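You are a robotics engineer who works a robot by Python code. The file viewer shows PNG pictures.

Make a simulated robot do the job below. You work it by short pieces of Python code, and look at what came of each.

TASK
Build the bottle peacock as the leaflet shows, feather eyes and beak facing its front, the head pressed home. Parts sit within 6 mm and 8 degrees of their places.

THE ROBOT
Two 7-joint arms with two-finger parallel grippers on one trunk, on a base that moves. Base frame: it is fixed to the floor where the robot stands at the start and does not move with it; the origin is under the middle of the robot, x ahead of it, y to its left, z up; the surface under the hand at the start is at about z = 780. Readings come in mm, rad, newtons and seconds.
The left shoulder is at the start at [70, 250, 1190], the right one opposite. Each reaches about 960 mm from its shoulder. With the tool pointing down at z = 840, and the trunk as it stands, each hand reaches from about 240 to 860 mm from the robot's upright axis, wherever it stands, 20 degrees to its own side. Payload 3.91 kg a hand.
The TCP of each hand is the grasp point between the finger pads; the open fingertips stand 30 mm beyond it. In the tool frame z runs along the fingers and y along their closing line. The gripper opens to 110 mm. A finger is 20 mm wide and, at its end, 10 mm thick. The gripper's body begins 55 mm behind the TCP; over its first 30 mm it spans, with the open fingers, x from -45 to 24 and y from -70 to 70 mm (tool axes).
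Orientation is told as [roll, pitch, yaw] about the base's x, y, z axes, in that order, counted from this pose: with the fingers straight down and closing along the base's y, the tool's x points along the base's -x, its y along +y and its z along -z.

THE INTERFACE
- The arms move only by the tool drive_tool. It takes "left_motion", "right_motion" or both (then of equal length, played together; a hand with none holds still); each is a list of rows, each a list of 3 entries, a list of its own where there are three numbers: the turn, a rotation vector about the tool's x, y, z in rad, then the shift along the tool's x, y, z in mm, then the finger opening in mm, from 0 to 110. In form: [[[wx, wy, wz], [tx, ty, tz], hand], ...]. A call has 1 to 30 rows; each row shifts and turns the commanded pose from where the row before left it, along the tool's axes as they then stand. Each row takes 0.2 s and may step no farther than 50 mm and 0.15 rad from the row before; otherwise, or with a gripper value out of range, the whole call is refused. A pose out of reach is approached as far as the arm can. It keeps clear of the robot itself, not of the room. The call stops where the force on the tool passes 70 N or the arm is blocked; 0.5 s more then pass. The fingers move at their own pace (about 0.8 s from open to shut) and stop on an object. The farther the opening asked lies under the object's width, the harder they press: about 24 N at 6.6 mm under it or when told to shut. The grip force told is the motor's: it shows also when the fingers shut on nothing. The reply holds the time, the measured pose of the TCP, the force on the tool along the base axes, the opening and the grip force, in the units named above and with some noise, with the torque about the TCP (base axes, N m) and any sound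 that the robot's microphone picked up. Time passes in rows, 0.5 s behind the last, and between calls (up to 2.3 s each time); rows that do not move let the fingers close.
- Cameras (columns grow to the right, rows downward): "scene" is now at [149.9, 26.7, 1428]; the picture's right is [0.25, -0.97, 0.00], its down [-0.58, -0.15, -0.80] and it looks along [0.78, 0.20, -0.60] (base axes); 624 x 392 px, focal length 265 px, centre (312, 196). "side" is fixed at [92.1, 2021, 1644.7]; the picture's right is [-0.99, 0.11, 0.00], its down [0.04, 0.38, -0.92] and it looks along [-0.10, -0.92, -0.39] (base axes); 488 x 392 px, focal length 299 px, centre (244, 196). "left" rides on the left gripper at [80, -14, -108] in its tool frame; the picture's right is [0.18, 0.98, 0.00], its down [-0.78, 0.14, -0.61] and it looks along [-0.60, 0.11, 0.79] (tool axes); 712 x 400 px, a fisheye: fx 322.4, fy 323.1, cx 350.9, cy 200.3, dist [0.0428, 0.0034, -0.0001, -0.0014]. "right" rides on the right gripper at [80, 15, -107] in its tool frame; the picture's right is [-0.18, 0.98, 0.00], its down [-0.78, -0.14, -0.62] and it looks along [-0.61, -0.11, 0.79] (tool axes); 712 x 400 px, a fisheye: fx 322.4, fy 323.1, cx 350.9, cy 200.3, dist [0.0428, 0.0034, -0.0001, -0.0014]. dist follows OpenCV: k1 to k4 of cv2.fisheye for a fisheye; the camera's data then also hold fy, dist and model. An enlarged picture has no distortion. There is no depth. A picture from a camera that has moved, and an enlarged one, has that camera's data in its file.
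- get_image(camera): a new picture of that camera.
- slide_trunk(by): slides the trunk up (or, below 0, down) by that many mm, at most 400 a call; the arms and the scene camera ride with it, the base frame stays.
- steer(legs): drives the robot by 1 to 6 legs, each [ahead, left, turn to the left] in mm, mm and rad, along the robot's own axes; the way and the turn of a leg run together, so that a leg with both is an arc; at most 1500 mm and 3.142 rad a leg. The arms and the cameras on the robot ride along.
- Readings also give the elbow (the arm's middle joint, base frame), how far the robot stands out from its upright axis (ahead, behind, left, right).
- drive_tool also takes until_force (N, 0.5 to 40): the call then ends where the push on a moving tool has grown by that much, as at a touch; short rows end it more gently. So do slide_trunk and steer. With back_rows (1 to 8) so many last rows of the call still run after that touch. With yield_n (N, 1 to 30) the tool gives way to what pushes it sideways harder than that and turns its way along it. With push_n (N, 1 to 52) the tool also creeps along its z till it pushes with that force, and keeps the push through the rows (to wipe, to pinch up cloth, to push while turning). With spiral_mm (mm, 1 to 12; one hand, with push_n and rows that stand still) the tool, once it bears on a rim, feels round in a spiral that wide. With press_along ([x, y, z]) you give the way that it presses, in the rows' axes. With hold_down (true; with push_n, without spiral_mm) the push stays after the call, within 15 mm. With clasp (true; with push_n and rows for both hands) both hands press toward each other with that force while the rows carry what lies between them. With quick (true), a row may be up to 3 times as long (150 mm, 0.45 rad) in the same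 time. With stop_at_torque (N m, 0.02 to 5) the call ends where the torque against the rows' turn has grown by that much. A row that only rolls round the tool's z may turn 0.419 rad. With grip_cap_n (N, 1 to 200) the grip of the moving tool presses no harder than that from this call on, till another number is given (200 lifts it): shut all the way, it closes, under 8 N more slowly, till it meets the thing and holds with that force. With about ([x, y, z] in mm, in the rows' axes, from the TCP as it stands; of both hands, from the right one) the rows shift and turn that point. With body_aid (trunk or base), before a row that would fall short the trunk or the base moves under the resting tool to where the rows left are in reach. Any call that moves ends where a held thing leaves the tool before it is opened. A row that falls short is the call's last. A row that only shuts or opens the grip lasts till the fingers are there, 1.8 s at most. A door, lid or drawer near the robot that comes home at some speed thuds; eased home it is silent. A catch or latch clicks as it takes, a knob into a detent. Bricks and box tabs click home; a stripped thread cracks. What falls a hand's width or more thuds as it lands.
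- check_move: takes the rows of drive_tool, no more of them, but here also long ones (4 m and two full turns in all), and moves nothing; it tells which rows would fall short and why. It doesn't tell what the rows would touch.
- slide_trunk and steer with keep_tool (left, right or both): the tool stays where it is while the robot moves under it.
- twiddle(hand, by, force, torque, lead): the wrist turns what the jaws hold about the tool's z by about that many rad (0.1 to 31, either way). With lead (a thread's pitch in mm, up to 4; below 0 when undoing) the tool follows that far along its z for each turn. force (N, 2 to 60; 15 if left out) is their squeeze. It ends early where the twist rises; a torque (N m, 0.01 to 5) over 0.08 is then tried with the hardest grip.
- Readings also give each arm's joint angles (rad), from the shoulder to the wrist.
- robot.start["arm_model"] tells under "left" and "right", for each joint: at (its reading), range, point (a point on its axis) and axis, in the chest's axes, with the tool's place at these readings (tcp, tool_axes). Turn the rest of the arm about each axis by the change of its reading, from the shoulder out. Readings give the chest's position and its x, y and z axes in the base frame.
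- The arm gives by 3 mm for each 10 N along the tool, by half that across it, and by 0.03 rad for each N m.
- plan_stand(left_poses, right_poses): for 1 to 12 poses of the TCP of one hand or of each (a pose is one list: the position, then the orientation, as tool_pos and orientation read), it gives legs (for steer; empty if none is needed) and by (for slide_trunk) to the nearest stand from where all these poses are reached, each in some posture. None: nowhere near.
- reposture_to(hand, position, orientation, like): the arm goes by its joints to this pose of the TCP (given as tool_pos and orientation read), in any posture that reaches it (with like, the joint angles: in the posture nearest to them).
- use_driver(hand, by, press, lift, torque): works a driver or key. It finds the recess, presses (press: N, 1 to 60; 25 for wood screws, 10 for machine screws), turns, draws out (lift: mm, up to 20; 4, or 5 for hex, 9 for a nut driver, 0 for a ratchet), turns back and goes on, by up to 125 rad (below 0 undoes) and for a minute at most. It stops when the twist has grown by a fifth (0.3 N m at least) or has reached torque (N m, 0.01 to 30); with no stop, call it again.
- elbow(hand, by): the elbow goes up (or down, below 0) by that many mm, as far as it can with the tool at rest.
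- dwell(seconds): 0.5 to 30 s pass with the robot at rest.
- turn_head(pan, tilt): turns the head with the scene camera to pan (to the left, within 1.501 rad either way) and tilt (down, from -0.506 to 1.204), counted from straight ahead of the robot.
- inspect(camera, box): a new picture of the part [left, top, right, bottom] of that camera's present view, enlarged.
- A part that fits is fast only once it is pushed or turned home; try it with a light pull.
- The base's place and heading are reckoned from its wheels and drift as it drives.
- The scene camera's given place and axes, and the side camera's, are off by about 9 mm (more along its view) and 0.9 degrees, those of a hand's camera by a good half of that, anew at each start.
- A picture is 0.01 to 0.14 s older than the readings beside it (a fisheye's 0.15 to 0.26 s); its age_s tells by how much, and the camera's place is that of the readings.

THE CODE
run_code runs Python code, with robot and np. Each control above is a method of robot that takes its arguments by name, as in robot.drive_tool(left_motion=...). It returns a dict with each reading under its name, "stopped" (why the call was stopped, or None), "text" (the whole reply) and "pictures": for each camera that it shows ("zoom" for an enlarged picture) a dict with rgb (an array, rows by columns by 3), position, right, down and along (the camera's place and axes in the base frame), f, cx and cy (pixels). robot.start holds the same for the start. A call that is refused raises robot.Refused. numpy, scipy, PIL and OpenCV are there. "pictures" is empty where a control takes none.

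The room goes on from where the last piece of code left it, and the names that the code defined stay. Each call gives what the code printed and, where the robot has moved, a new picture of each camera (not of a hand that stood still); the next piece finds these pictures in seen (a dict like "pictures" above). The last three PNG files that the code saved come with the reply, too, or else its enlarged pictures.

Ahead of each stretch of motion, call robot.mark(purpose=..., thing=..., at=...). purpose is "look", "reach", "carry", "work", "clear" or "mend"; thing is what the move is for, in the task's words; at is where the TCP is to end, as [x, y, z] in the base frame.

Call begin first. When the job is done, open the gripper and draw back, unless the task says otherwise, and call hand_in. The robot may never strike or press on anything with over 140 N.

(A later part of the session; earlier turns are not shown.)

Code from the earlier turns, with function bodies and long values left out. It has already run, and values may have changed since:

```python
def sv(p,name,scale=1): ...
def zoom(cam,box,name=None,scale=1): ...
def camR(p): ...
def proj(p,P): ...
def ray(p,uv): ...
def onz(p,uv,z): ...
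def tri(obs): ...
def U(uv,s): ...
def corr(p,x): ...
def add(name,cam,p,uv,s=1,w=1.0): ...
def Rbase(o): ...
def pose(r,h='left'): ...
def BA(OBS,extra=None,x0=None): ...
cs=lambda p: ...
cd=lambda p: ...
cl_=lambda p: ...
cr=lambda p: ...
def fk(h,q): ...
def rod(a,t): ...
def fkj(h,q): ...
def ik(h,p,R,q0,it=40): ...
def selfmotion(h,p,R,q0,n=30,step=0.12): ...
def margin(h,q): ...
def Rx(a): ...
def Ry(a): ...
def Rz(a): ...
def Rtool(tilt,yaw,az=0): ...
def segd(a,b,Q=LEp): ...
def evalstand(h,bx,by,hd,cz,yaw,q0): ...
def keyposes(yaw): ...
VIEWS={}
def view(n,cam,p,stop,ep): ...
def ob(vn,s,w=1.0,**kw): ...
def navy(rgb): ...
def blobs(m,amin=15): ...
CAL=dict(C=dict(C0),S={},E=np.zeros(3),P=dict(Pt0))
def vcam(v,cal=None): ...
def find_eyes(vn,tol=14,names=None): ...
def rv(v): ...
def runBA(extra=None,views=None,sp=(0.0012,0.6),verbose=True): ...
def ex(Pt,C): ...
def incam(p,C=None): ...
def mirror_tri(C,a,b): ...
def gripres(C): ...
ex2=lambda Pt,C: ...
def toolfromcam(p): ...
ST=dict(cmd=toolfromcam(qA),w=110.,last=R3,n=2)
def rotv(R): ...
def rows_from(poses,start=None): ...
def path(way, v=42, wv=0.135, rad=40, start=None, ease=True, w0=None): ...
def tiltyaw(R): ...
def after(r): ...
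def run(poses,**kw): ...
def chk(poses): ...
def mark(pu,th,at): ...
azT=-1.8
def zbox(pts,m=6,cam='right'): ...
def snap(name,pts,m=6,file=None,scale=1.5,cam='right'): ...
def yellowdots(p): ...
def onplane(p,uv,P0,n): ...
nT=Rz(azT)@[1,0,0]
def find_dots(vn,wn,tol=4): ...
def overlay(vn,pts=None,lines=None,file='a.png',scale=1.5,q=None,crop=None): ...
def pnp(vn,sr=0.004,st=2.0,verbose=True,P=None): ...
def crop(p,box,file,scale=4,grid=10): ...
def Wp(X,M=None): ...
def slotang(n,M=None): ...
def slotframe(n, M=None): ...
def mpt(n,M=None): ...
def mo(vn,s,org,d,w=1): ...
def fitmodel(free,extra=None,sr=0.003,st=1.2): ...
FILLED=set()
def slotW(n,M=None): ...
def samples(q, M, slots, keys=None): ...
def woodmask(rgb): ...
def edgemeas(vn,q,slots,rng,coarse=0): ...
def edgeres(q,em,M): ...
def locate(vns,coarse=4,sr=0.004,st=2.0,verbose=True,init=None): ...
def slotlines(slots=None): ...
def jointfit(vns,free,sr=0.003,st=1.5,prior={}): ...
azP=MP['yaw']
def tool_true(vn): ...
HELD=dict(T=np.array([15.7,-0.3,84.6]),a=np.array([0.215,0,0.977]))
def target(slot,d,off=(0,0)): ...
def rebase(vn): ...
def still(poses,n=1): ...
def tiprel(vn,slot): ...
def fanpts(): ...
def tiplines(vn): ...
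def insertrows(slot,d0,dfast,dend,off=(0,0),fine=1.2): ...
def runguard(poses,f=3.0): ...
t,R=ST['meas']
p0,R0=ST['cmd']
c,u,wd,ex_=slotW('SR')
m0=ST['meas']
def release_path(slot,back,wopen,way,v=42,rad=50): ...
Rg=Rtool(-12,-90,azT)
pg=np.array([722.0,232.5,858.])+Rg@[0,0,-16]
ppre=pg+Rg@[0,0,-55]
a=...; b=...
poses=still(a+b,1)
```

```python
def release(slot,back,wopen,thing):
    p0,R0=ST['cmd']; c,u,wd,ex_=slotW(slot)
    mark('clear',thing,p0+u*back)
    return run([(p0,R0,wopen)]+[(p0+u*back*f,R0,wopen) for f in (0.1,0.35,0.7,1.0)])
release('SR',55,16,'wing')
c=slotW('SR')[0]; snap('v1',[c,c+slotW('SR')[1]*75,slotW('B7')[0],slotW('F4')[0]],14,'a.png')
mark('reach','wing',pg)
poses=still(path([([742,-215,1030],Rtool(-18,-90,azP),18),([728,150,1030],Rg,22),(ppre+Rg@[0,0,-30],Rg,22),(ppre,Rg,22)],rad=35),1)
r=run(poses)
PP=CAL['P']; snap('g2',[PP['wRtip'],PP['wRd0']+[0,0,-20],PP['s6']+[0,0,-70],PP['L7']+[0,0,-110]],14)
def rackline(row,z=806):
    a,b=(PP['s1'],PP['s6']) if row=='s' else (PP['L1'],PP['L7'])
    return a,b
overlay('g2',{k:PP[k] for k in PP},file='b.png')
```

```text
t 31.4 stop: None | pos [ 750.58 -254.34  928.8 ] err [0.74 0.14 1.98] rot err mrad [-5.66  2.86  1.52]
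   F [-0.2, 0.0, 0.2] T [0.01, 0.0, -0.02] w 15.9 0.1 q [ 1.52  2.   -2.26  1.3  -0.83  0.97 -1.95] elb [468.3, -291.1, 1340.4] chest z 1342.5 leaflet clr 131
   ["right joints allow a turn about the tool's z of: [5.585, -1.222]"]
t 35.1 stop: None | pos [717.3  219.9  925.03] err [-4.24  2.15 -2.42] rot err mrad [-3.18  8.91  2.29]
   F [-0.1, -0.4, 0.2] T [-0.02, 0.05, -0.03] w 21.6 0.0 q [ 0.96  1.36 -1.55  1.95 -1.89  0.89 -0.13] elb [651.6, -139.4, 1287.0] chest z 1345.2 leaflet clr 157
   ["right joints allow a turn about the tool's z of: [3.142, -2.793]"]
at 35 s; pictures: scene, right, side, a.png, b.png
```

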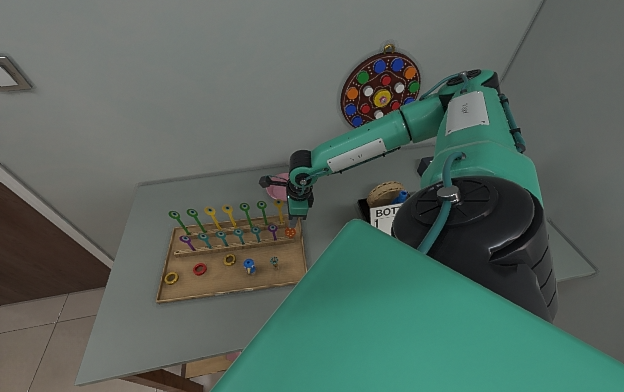

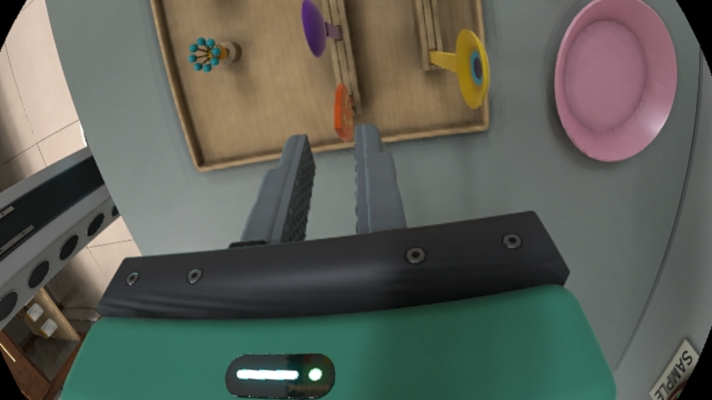

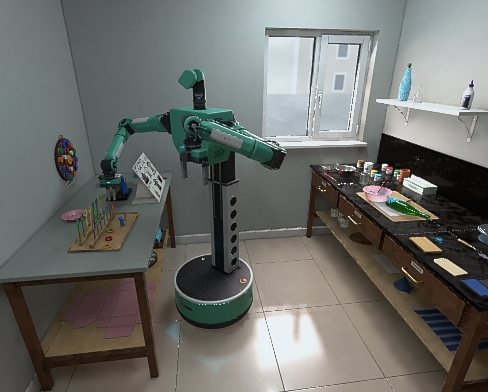

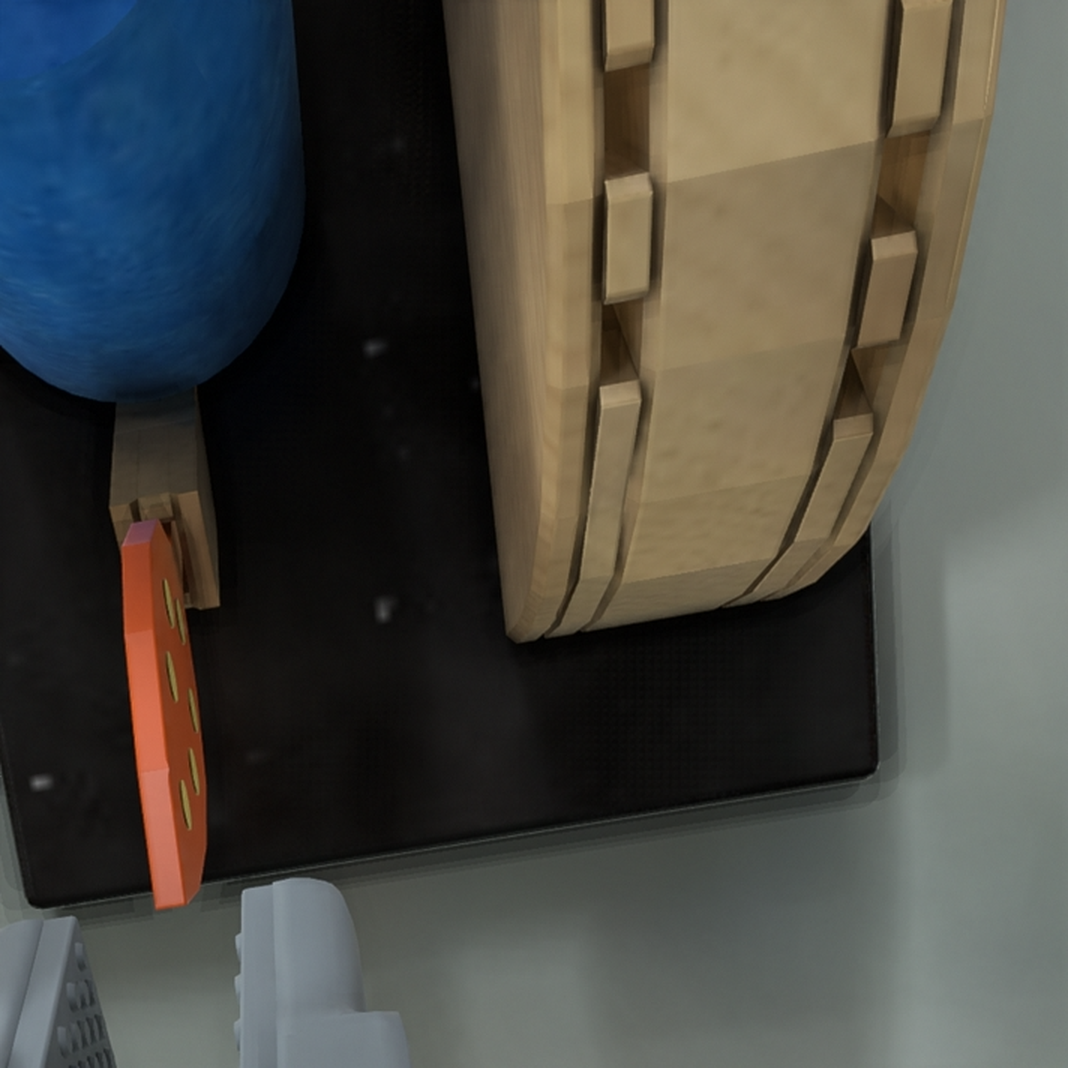

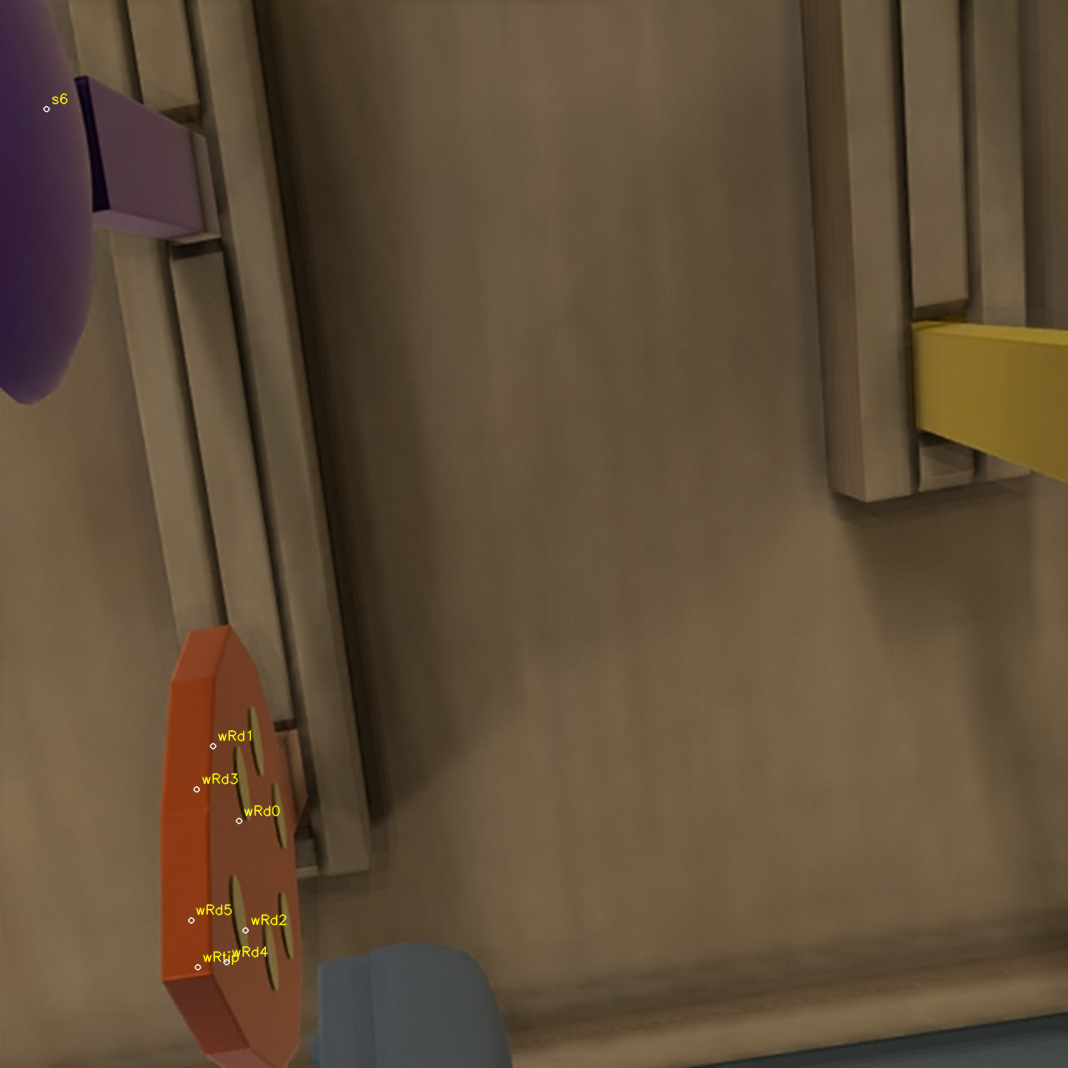

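```python
q=vcam(VIEWS['g2'])
for n,uv,z in [('tip',(187,977),881.2),('div',(284.5,720),806),('div6',(196,253),806),('div6b',(170,109),806),('divL7',(940,302),806),('endL7',(946,455),806),('end',(305,850),806)]: print(n,onz(q,U(uv,1.5),z))
print(PP['wRtip'],PP['s6'],PP['L7'])
tip=onz(q,U((187,977),1.5),881.2); dv=onz(q,U((284.5,720),1.5),806)
ST['cmd']=ST['meas']
pg=np.array([dv[0]-0.2-0.3,tip[1],858.])+Rg@[0,0,-16]; print(pg)
poses=path([(pg,Rg,16)],v=18)+[(pg,Rg,0)]
r=run(poses); G=ST['meas']
snap('g3',[PP['wRtip'],PP['wRd0']+[0,0,-35],PP['wRd1']+[0,15,0]],14,'a.png')
```

```text
tip [718.79 232.3  881.2 ]
div [723.42 237.85 806.  ]
div6 [723.3  278.07 806.  ]
div6b [723.38 289.24 806.  ]
divL7 [786.92 261.68 806.  ]
endL7 [786.57 249.22 806.  ]
end [723.05 225.51 806.  ]
[719.64 232.87 881.24] [721.2  284.31 879.55] [780.93 256.53 923.29]
[722.81 228.97 873.65]
t 36.8 stop: None | pos [724.44 228.43 875.17] err [ 1.63 -0.54  1.52] rot err mrad [-3.55 -1.42  4.  ]
   F [-0.8, -0.7, -0.7] T [0.02, 0.01, 0.0] w 2.8 24.2 q [ 0.9   1.27 -1.57  1.84 -1.95  0.81 -0.12] elb [660.9, -119.6, 1261.8] chest z 1345.2 leaflet clr 134
   ["right joints allow a turn about the tool's z of: [3.142, -2.967]"]
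at 38 s; pictures: scene, right, side, a.png
```

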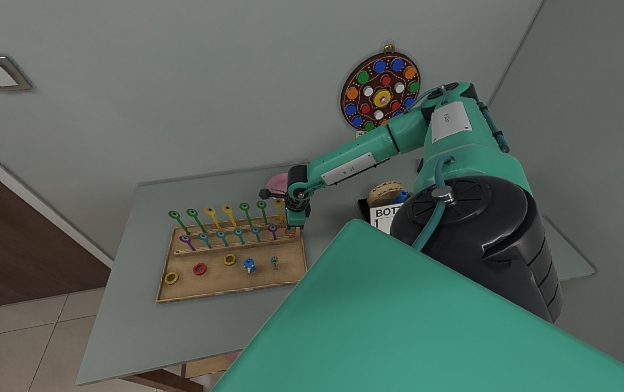

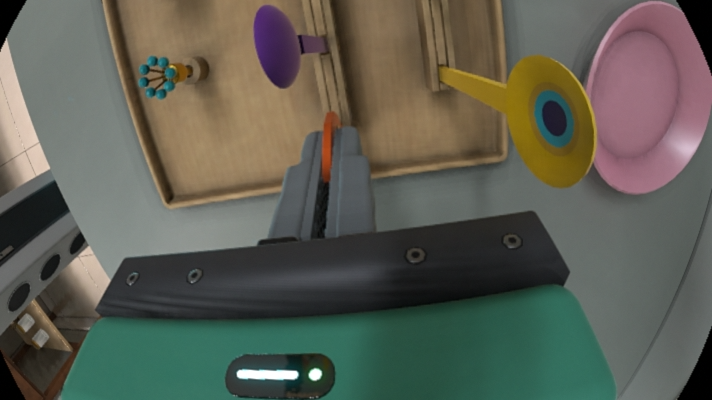

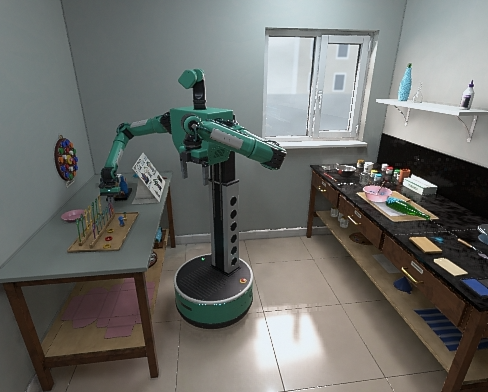

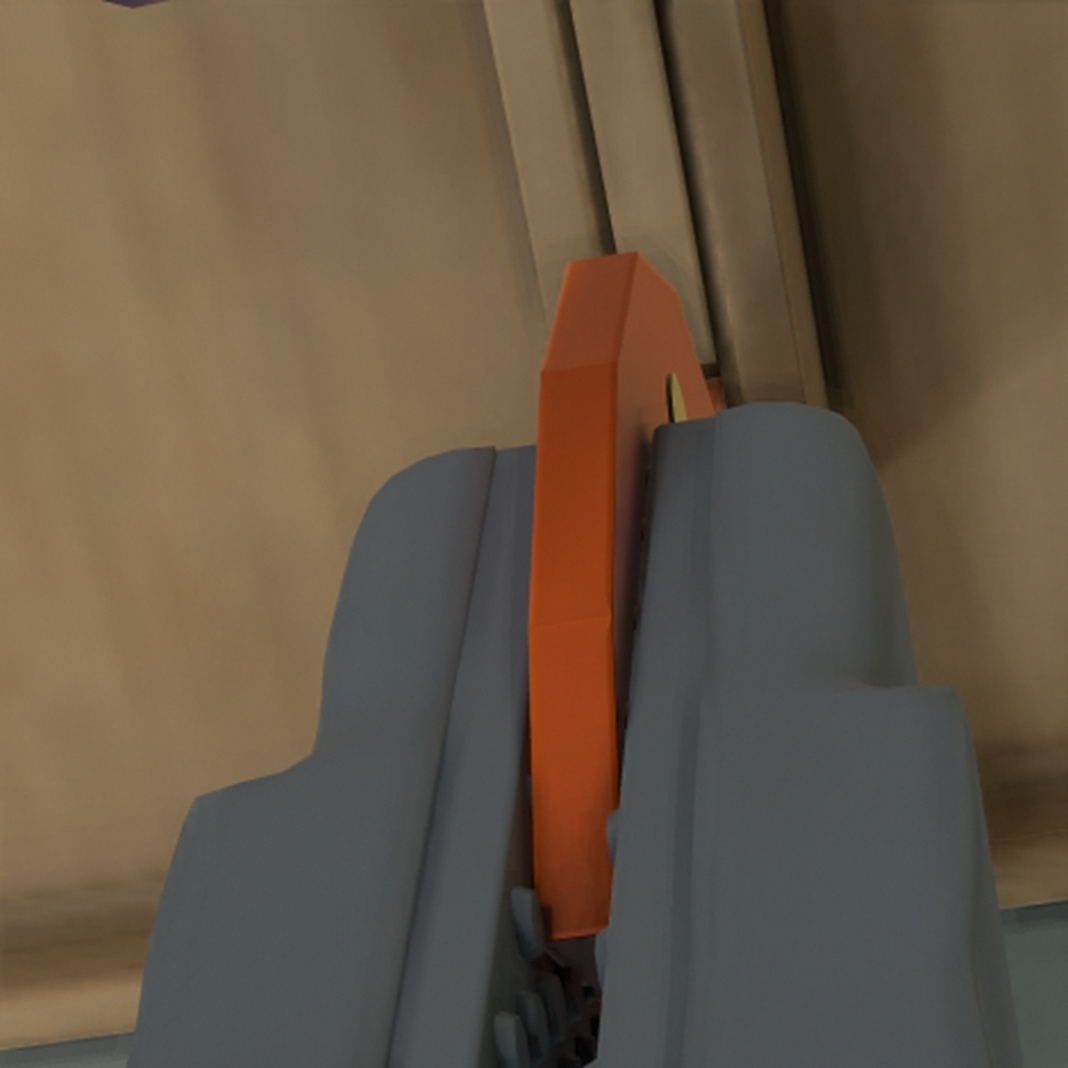

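```python
q=vcam(VIEWS['g3']); t,R=G
tipw=onz(q,U((579,935),1.5),881.2); print('tip',tipw,'div',onz(q,U((705,366),1.5),806))
for n,uv,z in [('ca',(569,622),862),('cb',(579,367),842),('cc',(603,256),824)]: 
    X=onz(q,U(uv,1.5),z); print(n,X,R.T@(X-t))
q5=vcam(VIEWS['m5'])
for n,uv,z in [('ca',(605,441),862),('cb',(601,265),842),('cc',(617,204),824)]: print('wL',n,[onz(q5,U(uv,1.5),z_) for z_ in (z,z-18)])
q6=vcam(VIEWS['sc6'])
for uv in [(553,420),(557,455),(535,488),(520,385)]: print('prof',onplane(q6,U(uv,2),np.array([729.5,597,860]),nT)-[0,594.3,57.2])
a=R.T@[0,0,-1.]; top=R.T@(tipw-t); print(top,a)
HELD=dict(T=top+96.4*a,a=a); print(HELD)
```

```text
tip [724.13 232.2  881.2 ] div [725.77 237.67 806.  ]
ca [723.39 239.42 862.  ] [ 8.03 -1.37 15.13]
cb [723.42 246.35 842.  ] [10.73 -1.57 36.13]
cc [723.41 248.34 824.  ] [ 9.   -1.66 54.15]
wL ca [array([737.58, 619.16, 862.  ]), array([733.7 , 605.45, 844.  ])]
wL cb [array([736.51, 617.45, 842.  ]), array([733.14, 605.84, 824.  ])]
wL cc [array([735.52, 610.46, 824.  ]), array([732.47, 599.46, 806.  ])]
prof [728.76 -20.81 839.41]
prof [728.91 -16.22 825.05]
prof [729.22  -6.22 812.47]
prof [728.81 -19.24 854.73]
[ 4.91 -0.4  -5.13] [-0.2  -0.    0.98]
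{'T': array([-14.8 ,  -0.55,  89.23]), 'a': array([-0.2 , -0.  ,  0.98])}
at 38 s; pictures: none, as the robot has not moved
```

```python
ST['cmd']=ST['meas']; p0,R0=ST['cmd']
mark('carry','wing',target('SL',-21)[0])
a=[(p0+[-0.5,0,z],R0,0) for z in (5,15,30)]
b=path([(p0+[0,0,85],R0,0),(target('SL',90)[0]+[0,30,10],Rtool(15,-90,azP),0),(*target('SL',50),0),(*target('SL',14),0)],start=a[-1][:2],v=36,rad=30)
poses=still(a+b,2); print(len(poses),chk(poses))
r=run(poses)
c=slotW('SL')[0]; t,R=ST['meas']
snap('i4',[c,t+R@HELD['T']],22); snap('i4b',[c]+[slotW(s_)[0] for s_ in ['F1','F3','B1','B3']],10)
locate(['i4b']); tiprel('i4','SL')
overlay('i4',lines=slotlines()+tiplines('i4'),file='a.png'); overlay('i4b',lines=slotlines(),file='b.png')
snap('i4s',[c+[0,0,90],c+[0,100,-30],c+[90,0,0],c+[-50,0,0]],2,'c.png',2,'side')
```

```text
16 every row is in reach
t 40.9 stop: None | pos [739.76 -30.87 912.35] err [-1.31 -3.02 -0.94] rot err mrad [ 6.4   1.04 -4.3 ]
   F [-0.2, -0.5, -0.6] T [0.02, 0.01, 0.03] w 2.8 23.7 q [ 0.82  1.59 -1.58  1.89 -2.03  1.22 -0.36] elb [605.8, -202.9, 1334.7] chest z 1345.2 leaflet clr 130
   ["right joints allow a turn about the tool's z of: [3.316, -2.618]"]
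['i4b'] n 53 rms px 0.26 med 0.16 corr [1.9  5.07 2.59] [-0.13 -1.31 -1.4 ]
SL tip: out 12.08  width 0.68  thick -0.28 | axis err deg: width 0.42 thick 0.16 twist -0.19
at 41 s; pictures: scene, right, side, a.png, b.png, c.png
```

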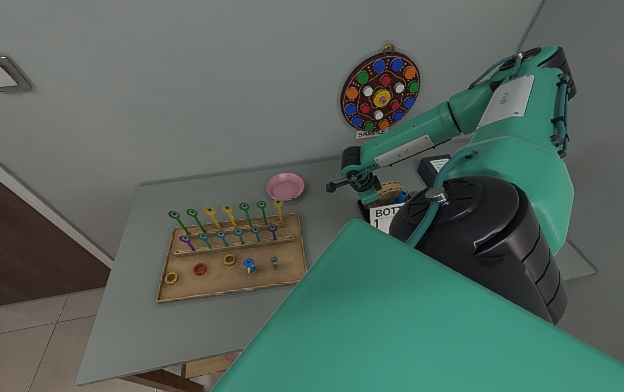

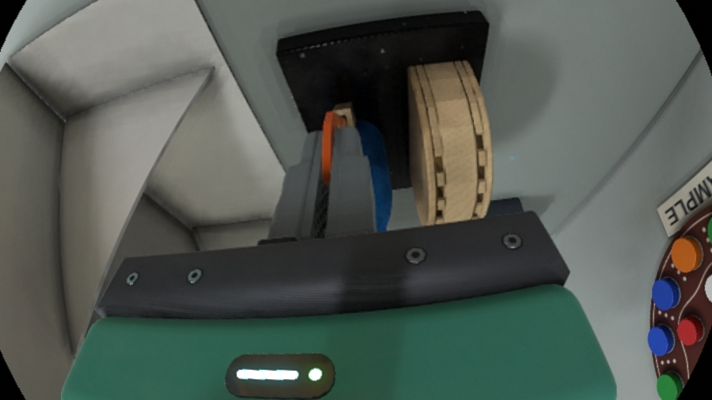

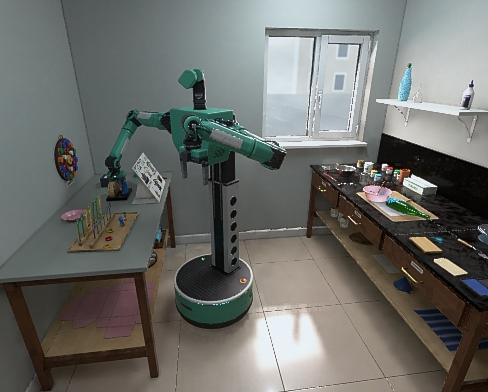

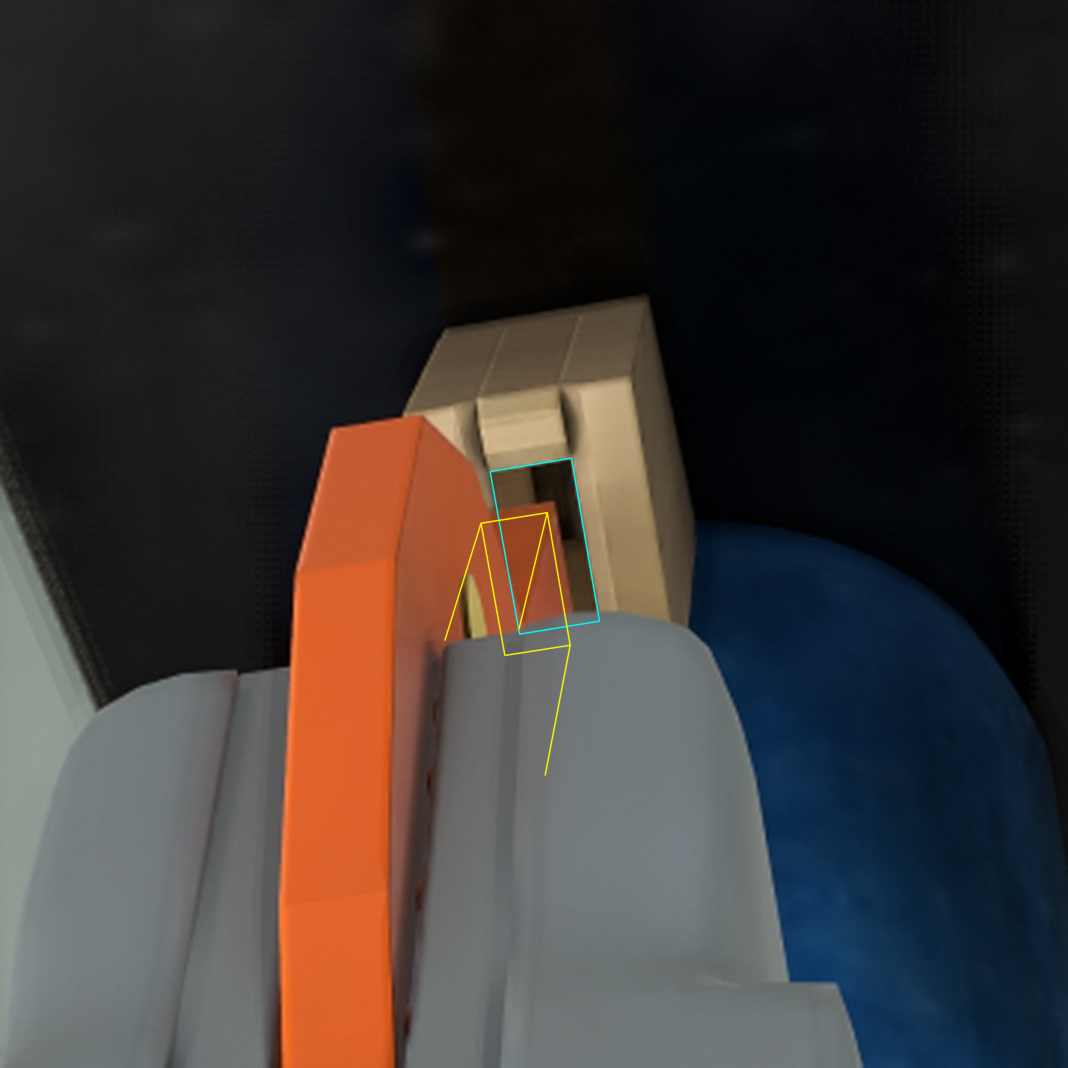

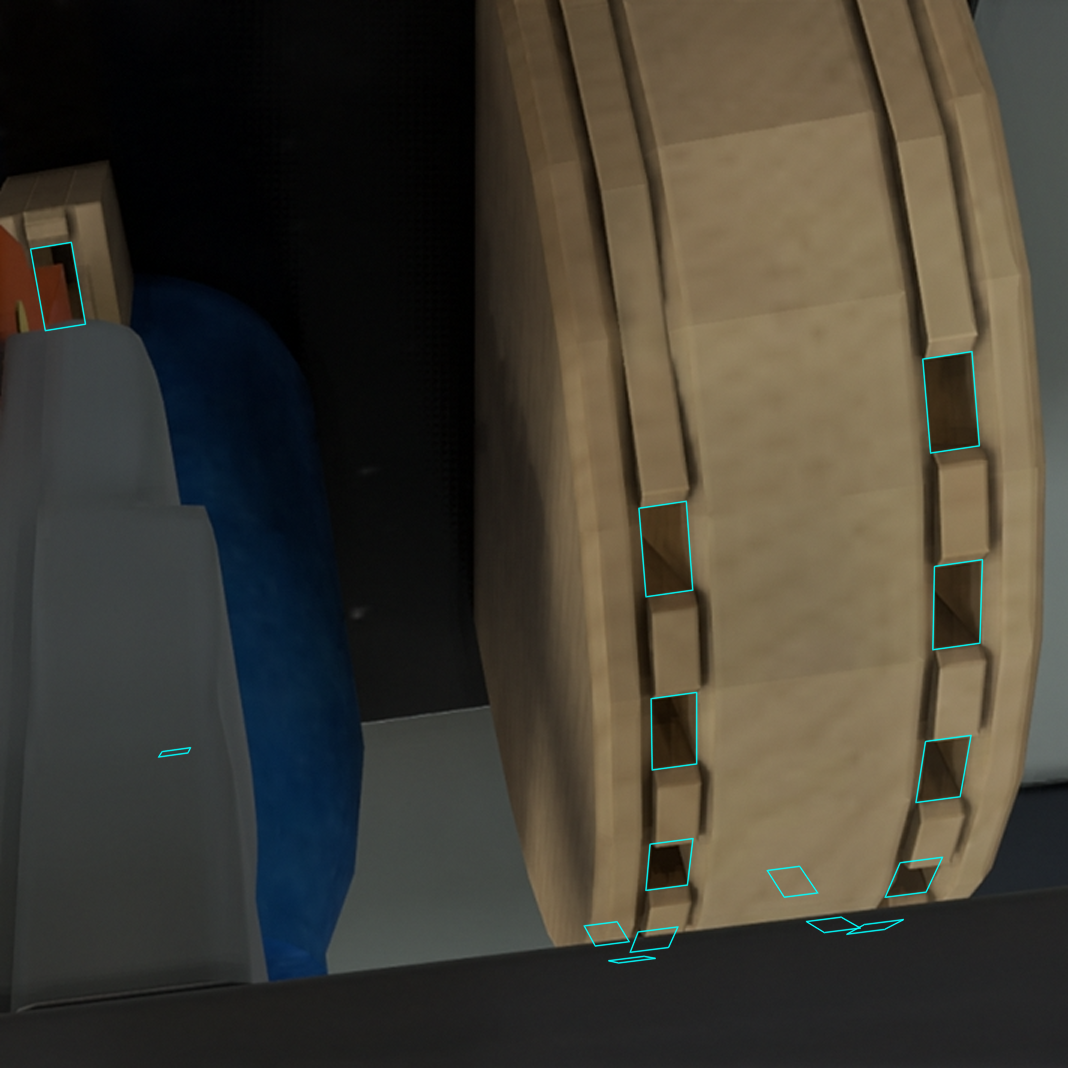

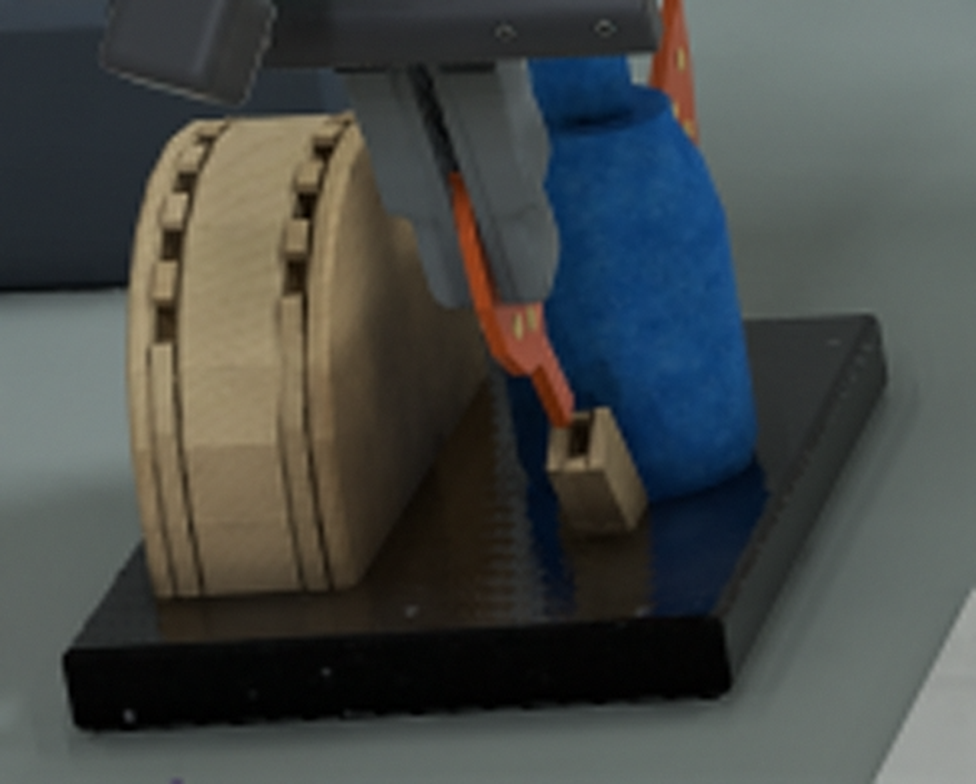

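```python
def tipcorner(s1,s2):
    a=HELD['a']/np.linalg.norm(HELD['a']); y=np.array([0,1.,0]); wv=np.cross(y,a)
    return HELD['T']+s1*HELD.get('W',7.)/2*wv+s2*HELD.get('th',3.5)/2*y
def fixtip(vn,uv,s2,scale=1.5):
    c=tipcorner(1,s2); a=HELD['a']/np.linalg.norm(HELD['a']); X=onplane(incam(VIEWS[vn]['p']),U(uv,scale),c,a); print('tip shift',X-c); HELD['T']=HELD['T']+X-c
fixtip('i4',(555,502),1); tiprel('i4','SL')
rebase('i4'); mark('work','wing',target('SL',-20.5)[0])
poses=insertrows('SL',12,-15,-26)
r=runguard(poses)
snap('i5b',[c]+[slotW(s_)[0] for s_ in ['F1','F3','B1','B3']],10); FILLED.add('SL'); locate(['i5b']); tiprel('i5b','SL')
overlay('i5b',lines=slotlines()+tiplines('i5b'),file='a.png')
snap('i5s',[c+[0,0,90],c+[0,100,-30],c+[90,0,0],c+[-50,0,0]],2,'c.png',2,'side')
```

```text
tip shift [0.44 0.51 0.09]
SL tip: out 12.09  width 1.12  thick 0.24 | axis err deg: width 0.42 thick 0.16 twist -0.19
t 42.8 stop: stopped in row 7 (right hand): the force on the tool changed by as much as was asked; the commanded pose now lies on the row's line, as far along as the tool got | pos [743.48 -36.66 901.86] err [ 1.96 15.06 21.91] rot err mrad [ -5.08   8.22 -10.34]
   F [-0.6, -1.5, -0.5] T [-0.02, 0.0, 0.0] w 2.8 23.6 q [ 0.81  1.57 -1.59  1.85 -2.02  1.2  -0.36] elb [609.6, -200.4, 1329.6] chest z 1345.2 leaflet clr 128
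   ["right joints allow a turn about the tool's z of: [3.316, -2.618]", "stopped in row 7 (right hand): the force on the tool changed by as much as was asked; the commanded pose now lies on the row's line, as far along as the tool got"]
['i5b'] n 45 rms px 0.28 med 0.16 corr [ 3.92  0.6  -1.53] [-1.1  -0.6  -1.03]
SL tip: out 0.02  width 1.23  thick 0.70 | axis err deg: width -0.04 thick -0.71 twist -0.12
at 43 s; pictures: scene, right, side, a.png, c.png
```

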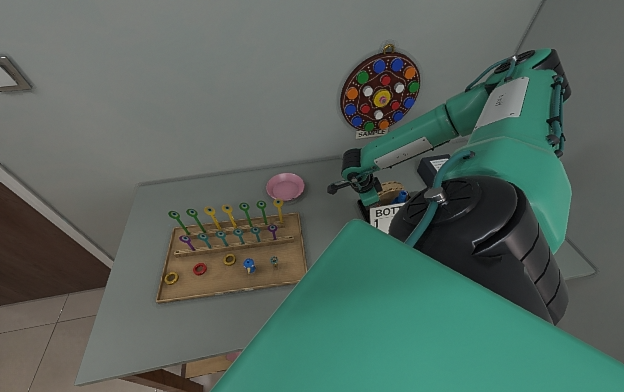

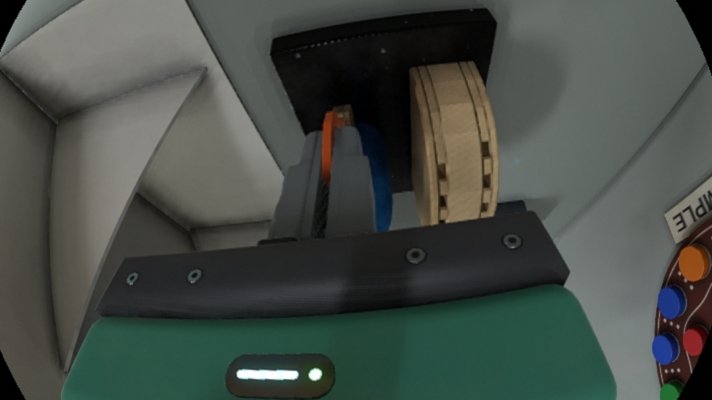

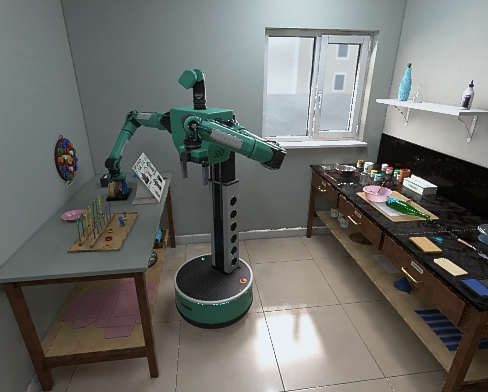

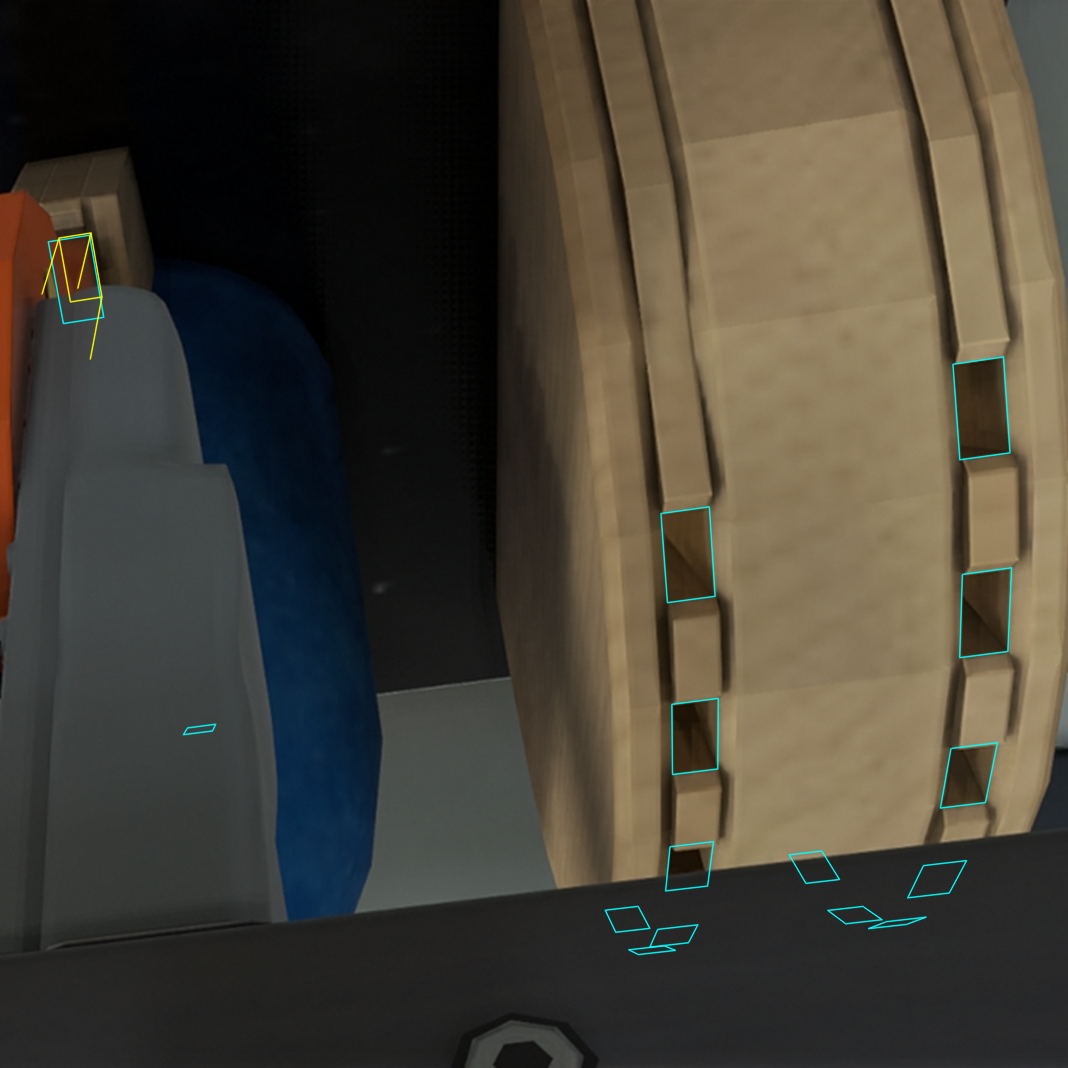

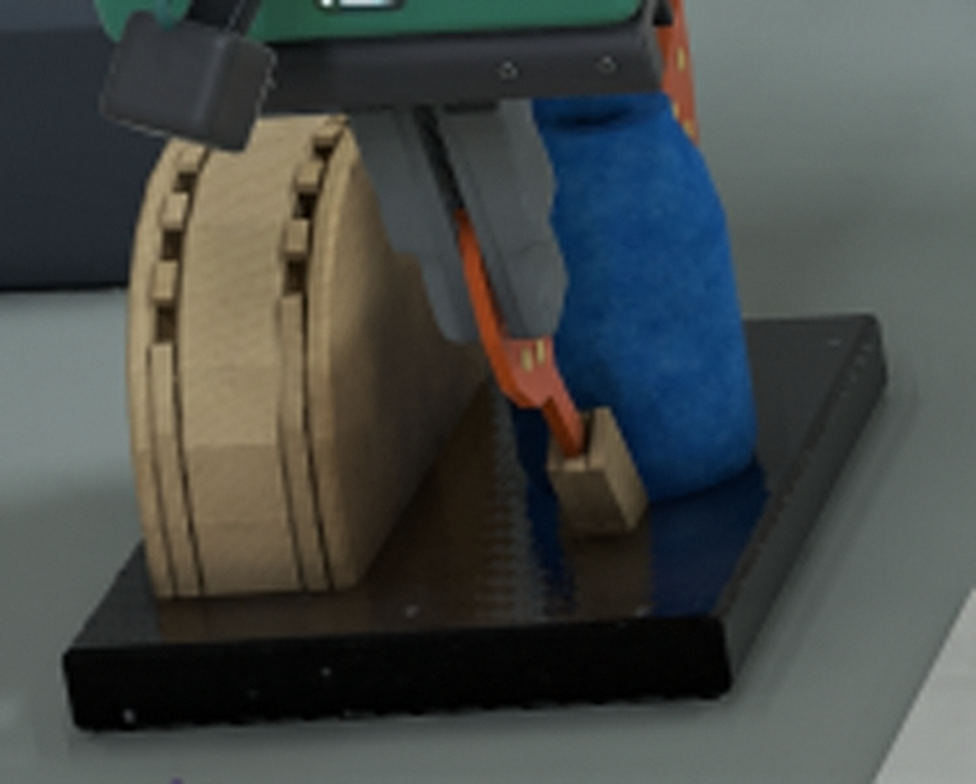

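```python
def insert_rel(vn,slot,dfast,dend,gain=1.15,fine=1.2,f=3.0,step=3.0):
    rel=tiprel(vn,slot); rebase(vn); p0,R0=ST['cmd']; c,u,wd,ex_=slotW(slot)
    lat=-gain*(rel[1]*wd+rel[2]*ex_); d=rel[0]
    ds=[max(d-2,min(d+0.6,2.5))]; d=ds[0]
    if d<4: ds.append(d)
    while d>dfast+0.01: d=max(d-step,dfast); ds.append(d)
    while d>dend: d-=fine; ds.append(d)
    return runguard([(p0+lat+(d-rel[0])*u,R0,0) for d in ds],f)
mark('mend','wing',target('SL',-20.5)[0])
r=insert_rel('i5b','SL',-15,-26)
snap('i6b',[c]+[slotW(s_)[0] for s_ in ['F1','F3','B1','B3']],10); locate(['i6b']); tiprel('i6b','SL')
overlay('i6b',lines=slotlines()+tiplines('i6b'),file='a.png')
snap('i6s',[c+[0,0,90],c+[0,100,-30],c+[90,0,0],c+[-50,0,0]],2,'c.png',2,'side')
```

```text
SL tip: out 0.02  width 1.23  thick 0.70 | axis err deg: width -0.04 thick -0.71 twist -0.12
t 46.4 stop: stopped in row 15 (right hand): the force on the tool changed by as much as was asked; the commanded pose now lies on the row's line, as far along as the tool got | pos [740.49 -49.28 885.4 ] err [-2.02  2.49  5.4 ] rot err mrad [-5.8  -6.96  7.06]
   F [0.3, 0.6, 0.7] T [0.0, 0.01, 0.03] w 2.8 24.2 q [ 0.77  1.57 -1.61  1.83 -2.05  1.15 -0.36] elb [607.5, -195.9, 1328.8] chest z 1345.2 leaflet clr 118
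   ["right joints allow a turn about the tool's z of: [3.316, -2.618]", "stopped in row 15 (right hand): the force on the tool changed by as much as was asked; the commanded pose now lies on the row's line, as far along as the tool got"]
['i6b'] n 36 rms px 0.31 med 0.16 corr [1.89 2.16 0.19] [-0.02 -1.29 -0.66]
SL tip: out -21.24  width 0.03  thick -0.44 | axis err deg: width -0.30 thick -0.03 twist 0.03
at 46 s; pictures: scene, right, side, a.png, c.png
```

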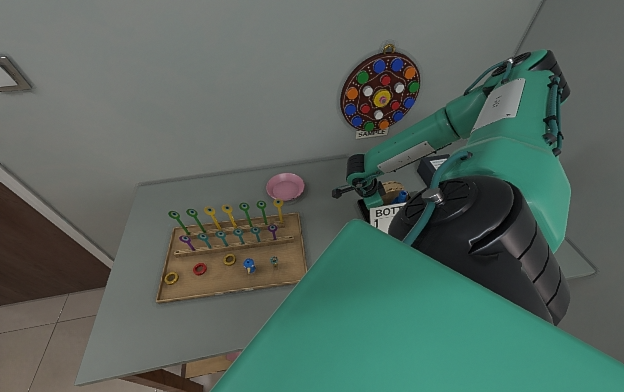

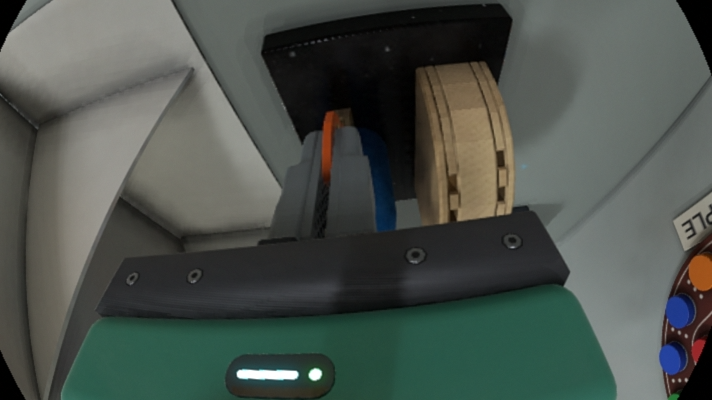

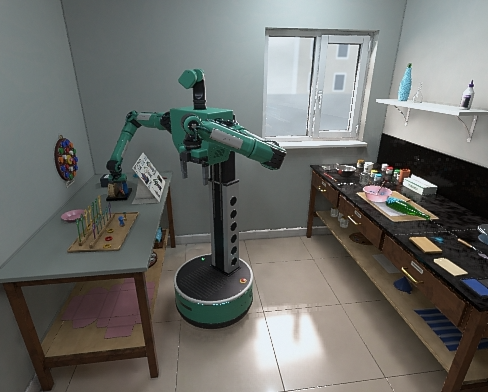

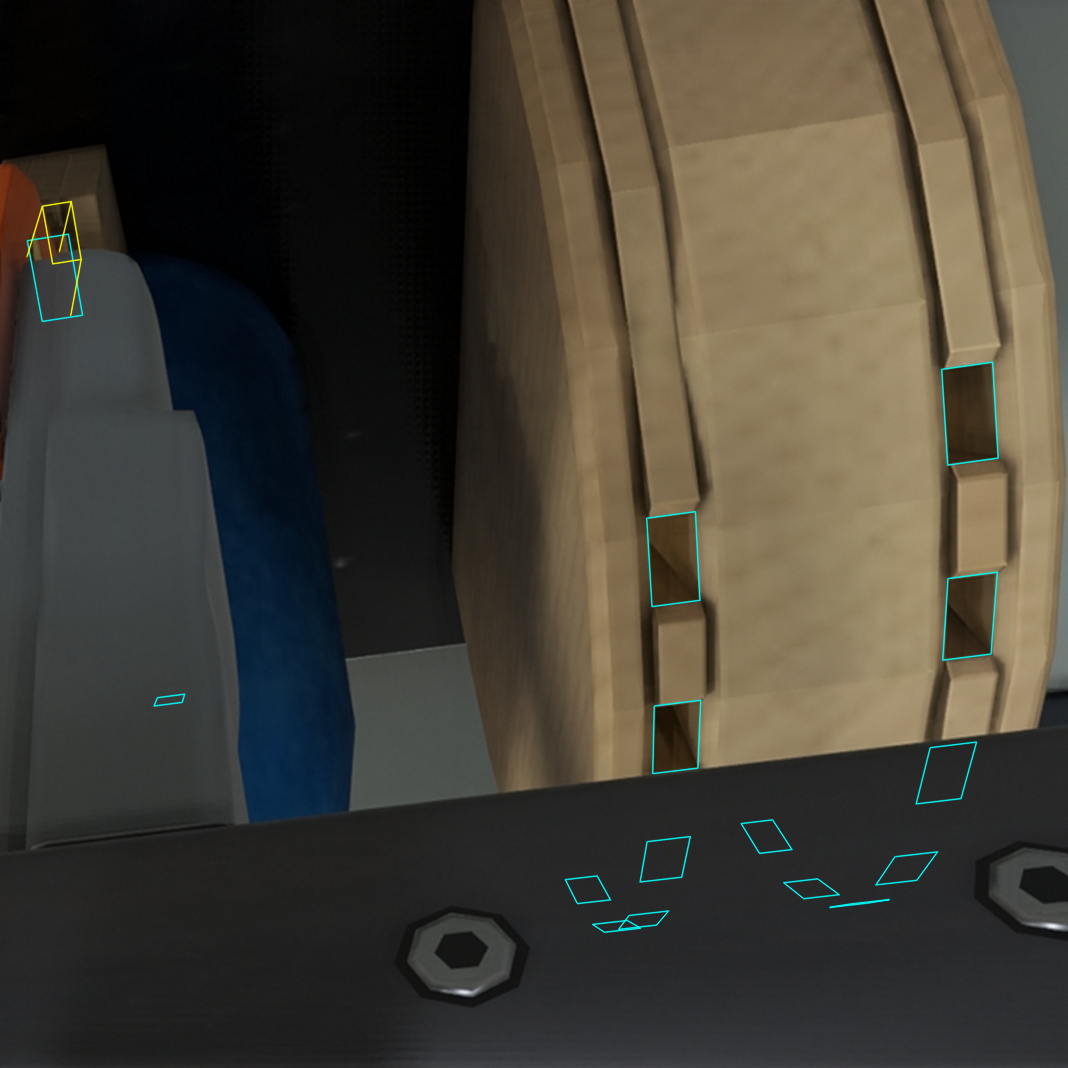

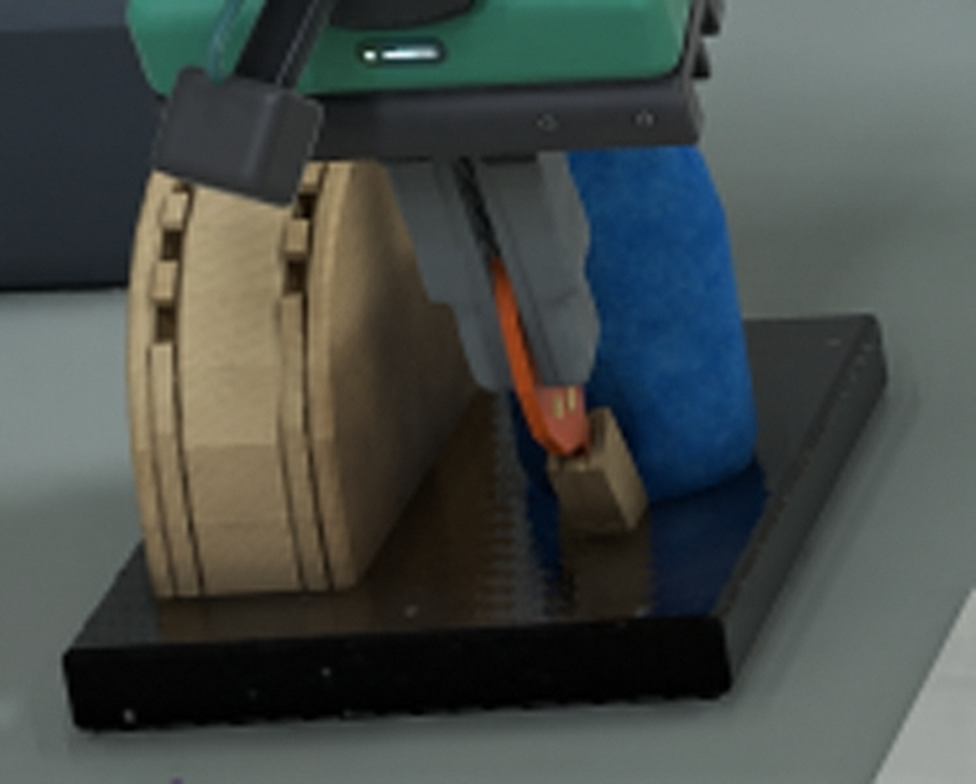

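```python
rebase('i6b'); release('SL',55,16,'wing')
snap('v2',[c,c+slotW('SL')[1]*75,slotW('B1')[0],slotW('F3')[0]],14,'a.png')
def rackpos(n):
    k=int(n[1])
    if n[0]=='L': y=255.6+(7-k)*52.0; return np.array([786.75+(y-255.45)*0.0315,y,923.3])
    y=283.7+(6-k)*52.0; return np.array([723.35+(y-283.65)*0.0307,y,879.5])
DXB=-0.8
def pickpose(n,lean,h):
    Rg=Rtool(lean,-90,azT); return rackpos(n)+[DXB,0,0]+Rg@[0,0,-h],Rg
def topre(n,lean,h,via,thing):
    pg,Rg=pickpose(n,lean,h); ppre=pg+Rg@[0,0,-(66-h)]+[-2.5,0,0]
    mark('reach',thing,pg)
    poses=still(path(via+[(ppre+Rg@[0,0,-35],Rg,28),(ppre,Rg,28)],rad=40),1); t=chk(poses)
    if 'every row' not in t: print(t); return None
    r=run(poses); ST['cmd']=ST['meas']
    e=rackpos(n); vn='pre'+n; snap(vn,[e+[0,0,22],e*[1,1,0]+[0,10,806],e+[0,16,0],e+[0,-16,0]],14)
    L=[np.array([e*[1,1,0]+[0,0,805]+Rz(azT)@[a*2.25,b*4.5,0] for a,b in [(1,1),(1,-1),(-1,-1),(-1,1),(1,1)]])]
    overlay(vn,lines=L,pts={'eye':PP[n],'top':PP[n]+[-3,0,21]},file='b.png')
    return r
r=topre('L6',26,5,[([765,120,1020],Rtool(25,-90,0),24)],'long green feather')
```

```text
t 48.1 stop: None | pos [739.73 -18.29 928.26] err [ 0.03 -1.78 -1.2 ] rot err mrad [ 1.35  1.   -1.82]
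   F [-0.1, 0.2, 0.0] T [-0.02, 0.0, 0.0] w 16.0 0.1 q [ 0.82  1.59 -1.53  1.92 -2.02  1.28 -0.35] elb [605.5, -201.8, 1336.6] chest z 1345.2 leaflet clr 138
   ["right joints allow a turn about the tool's z of: [3.316, -2.618]"]
t 51.4 stop: None | pos [786.22 335.07 984.85] err [ 0.22 -1.45  2.23] rot err mrad [-3.89  1.27 -3.25]
   F [0.5, 0.1, 0.6] T [0.02, 0.02, 0.02] w 27.4 0.1 q [ 1.16  0.82 -1.43  1.47 -1.9   1.83 -0.13] elb [707.6, 61.8, 1234.0] chest z 1345.2 leaflet clr 210
   ["right joints allow a turn about the tool's z of: [3.142, -2.793]"]
at 51 s; pictures: scene, right, side, a.png, b.png
```

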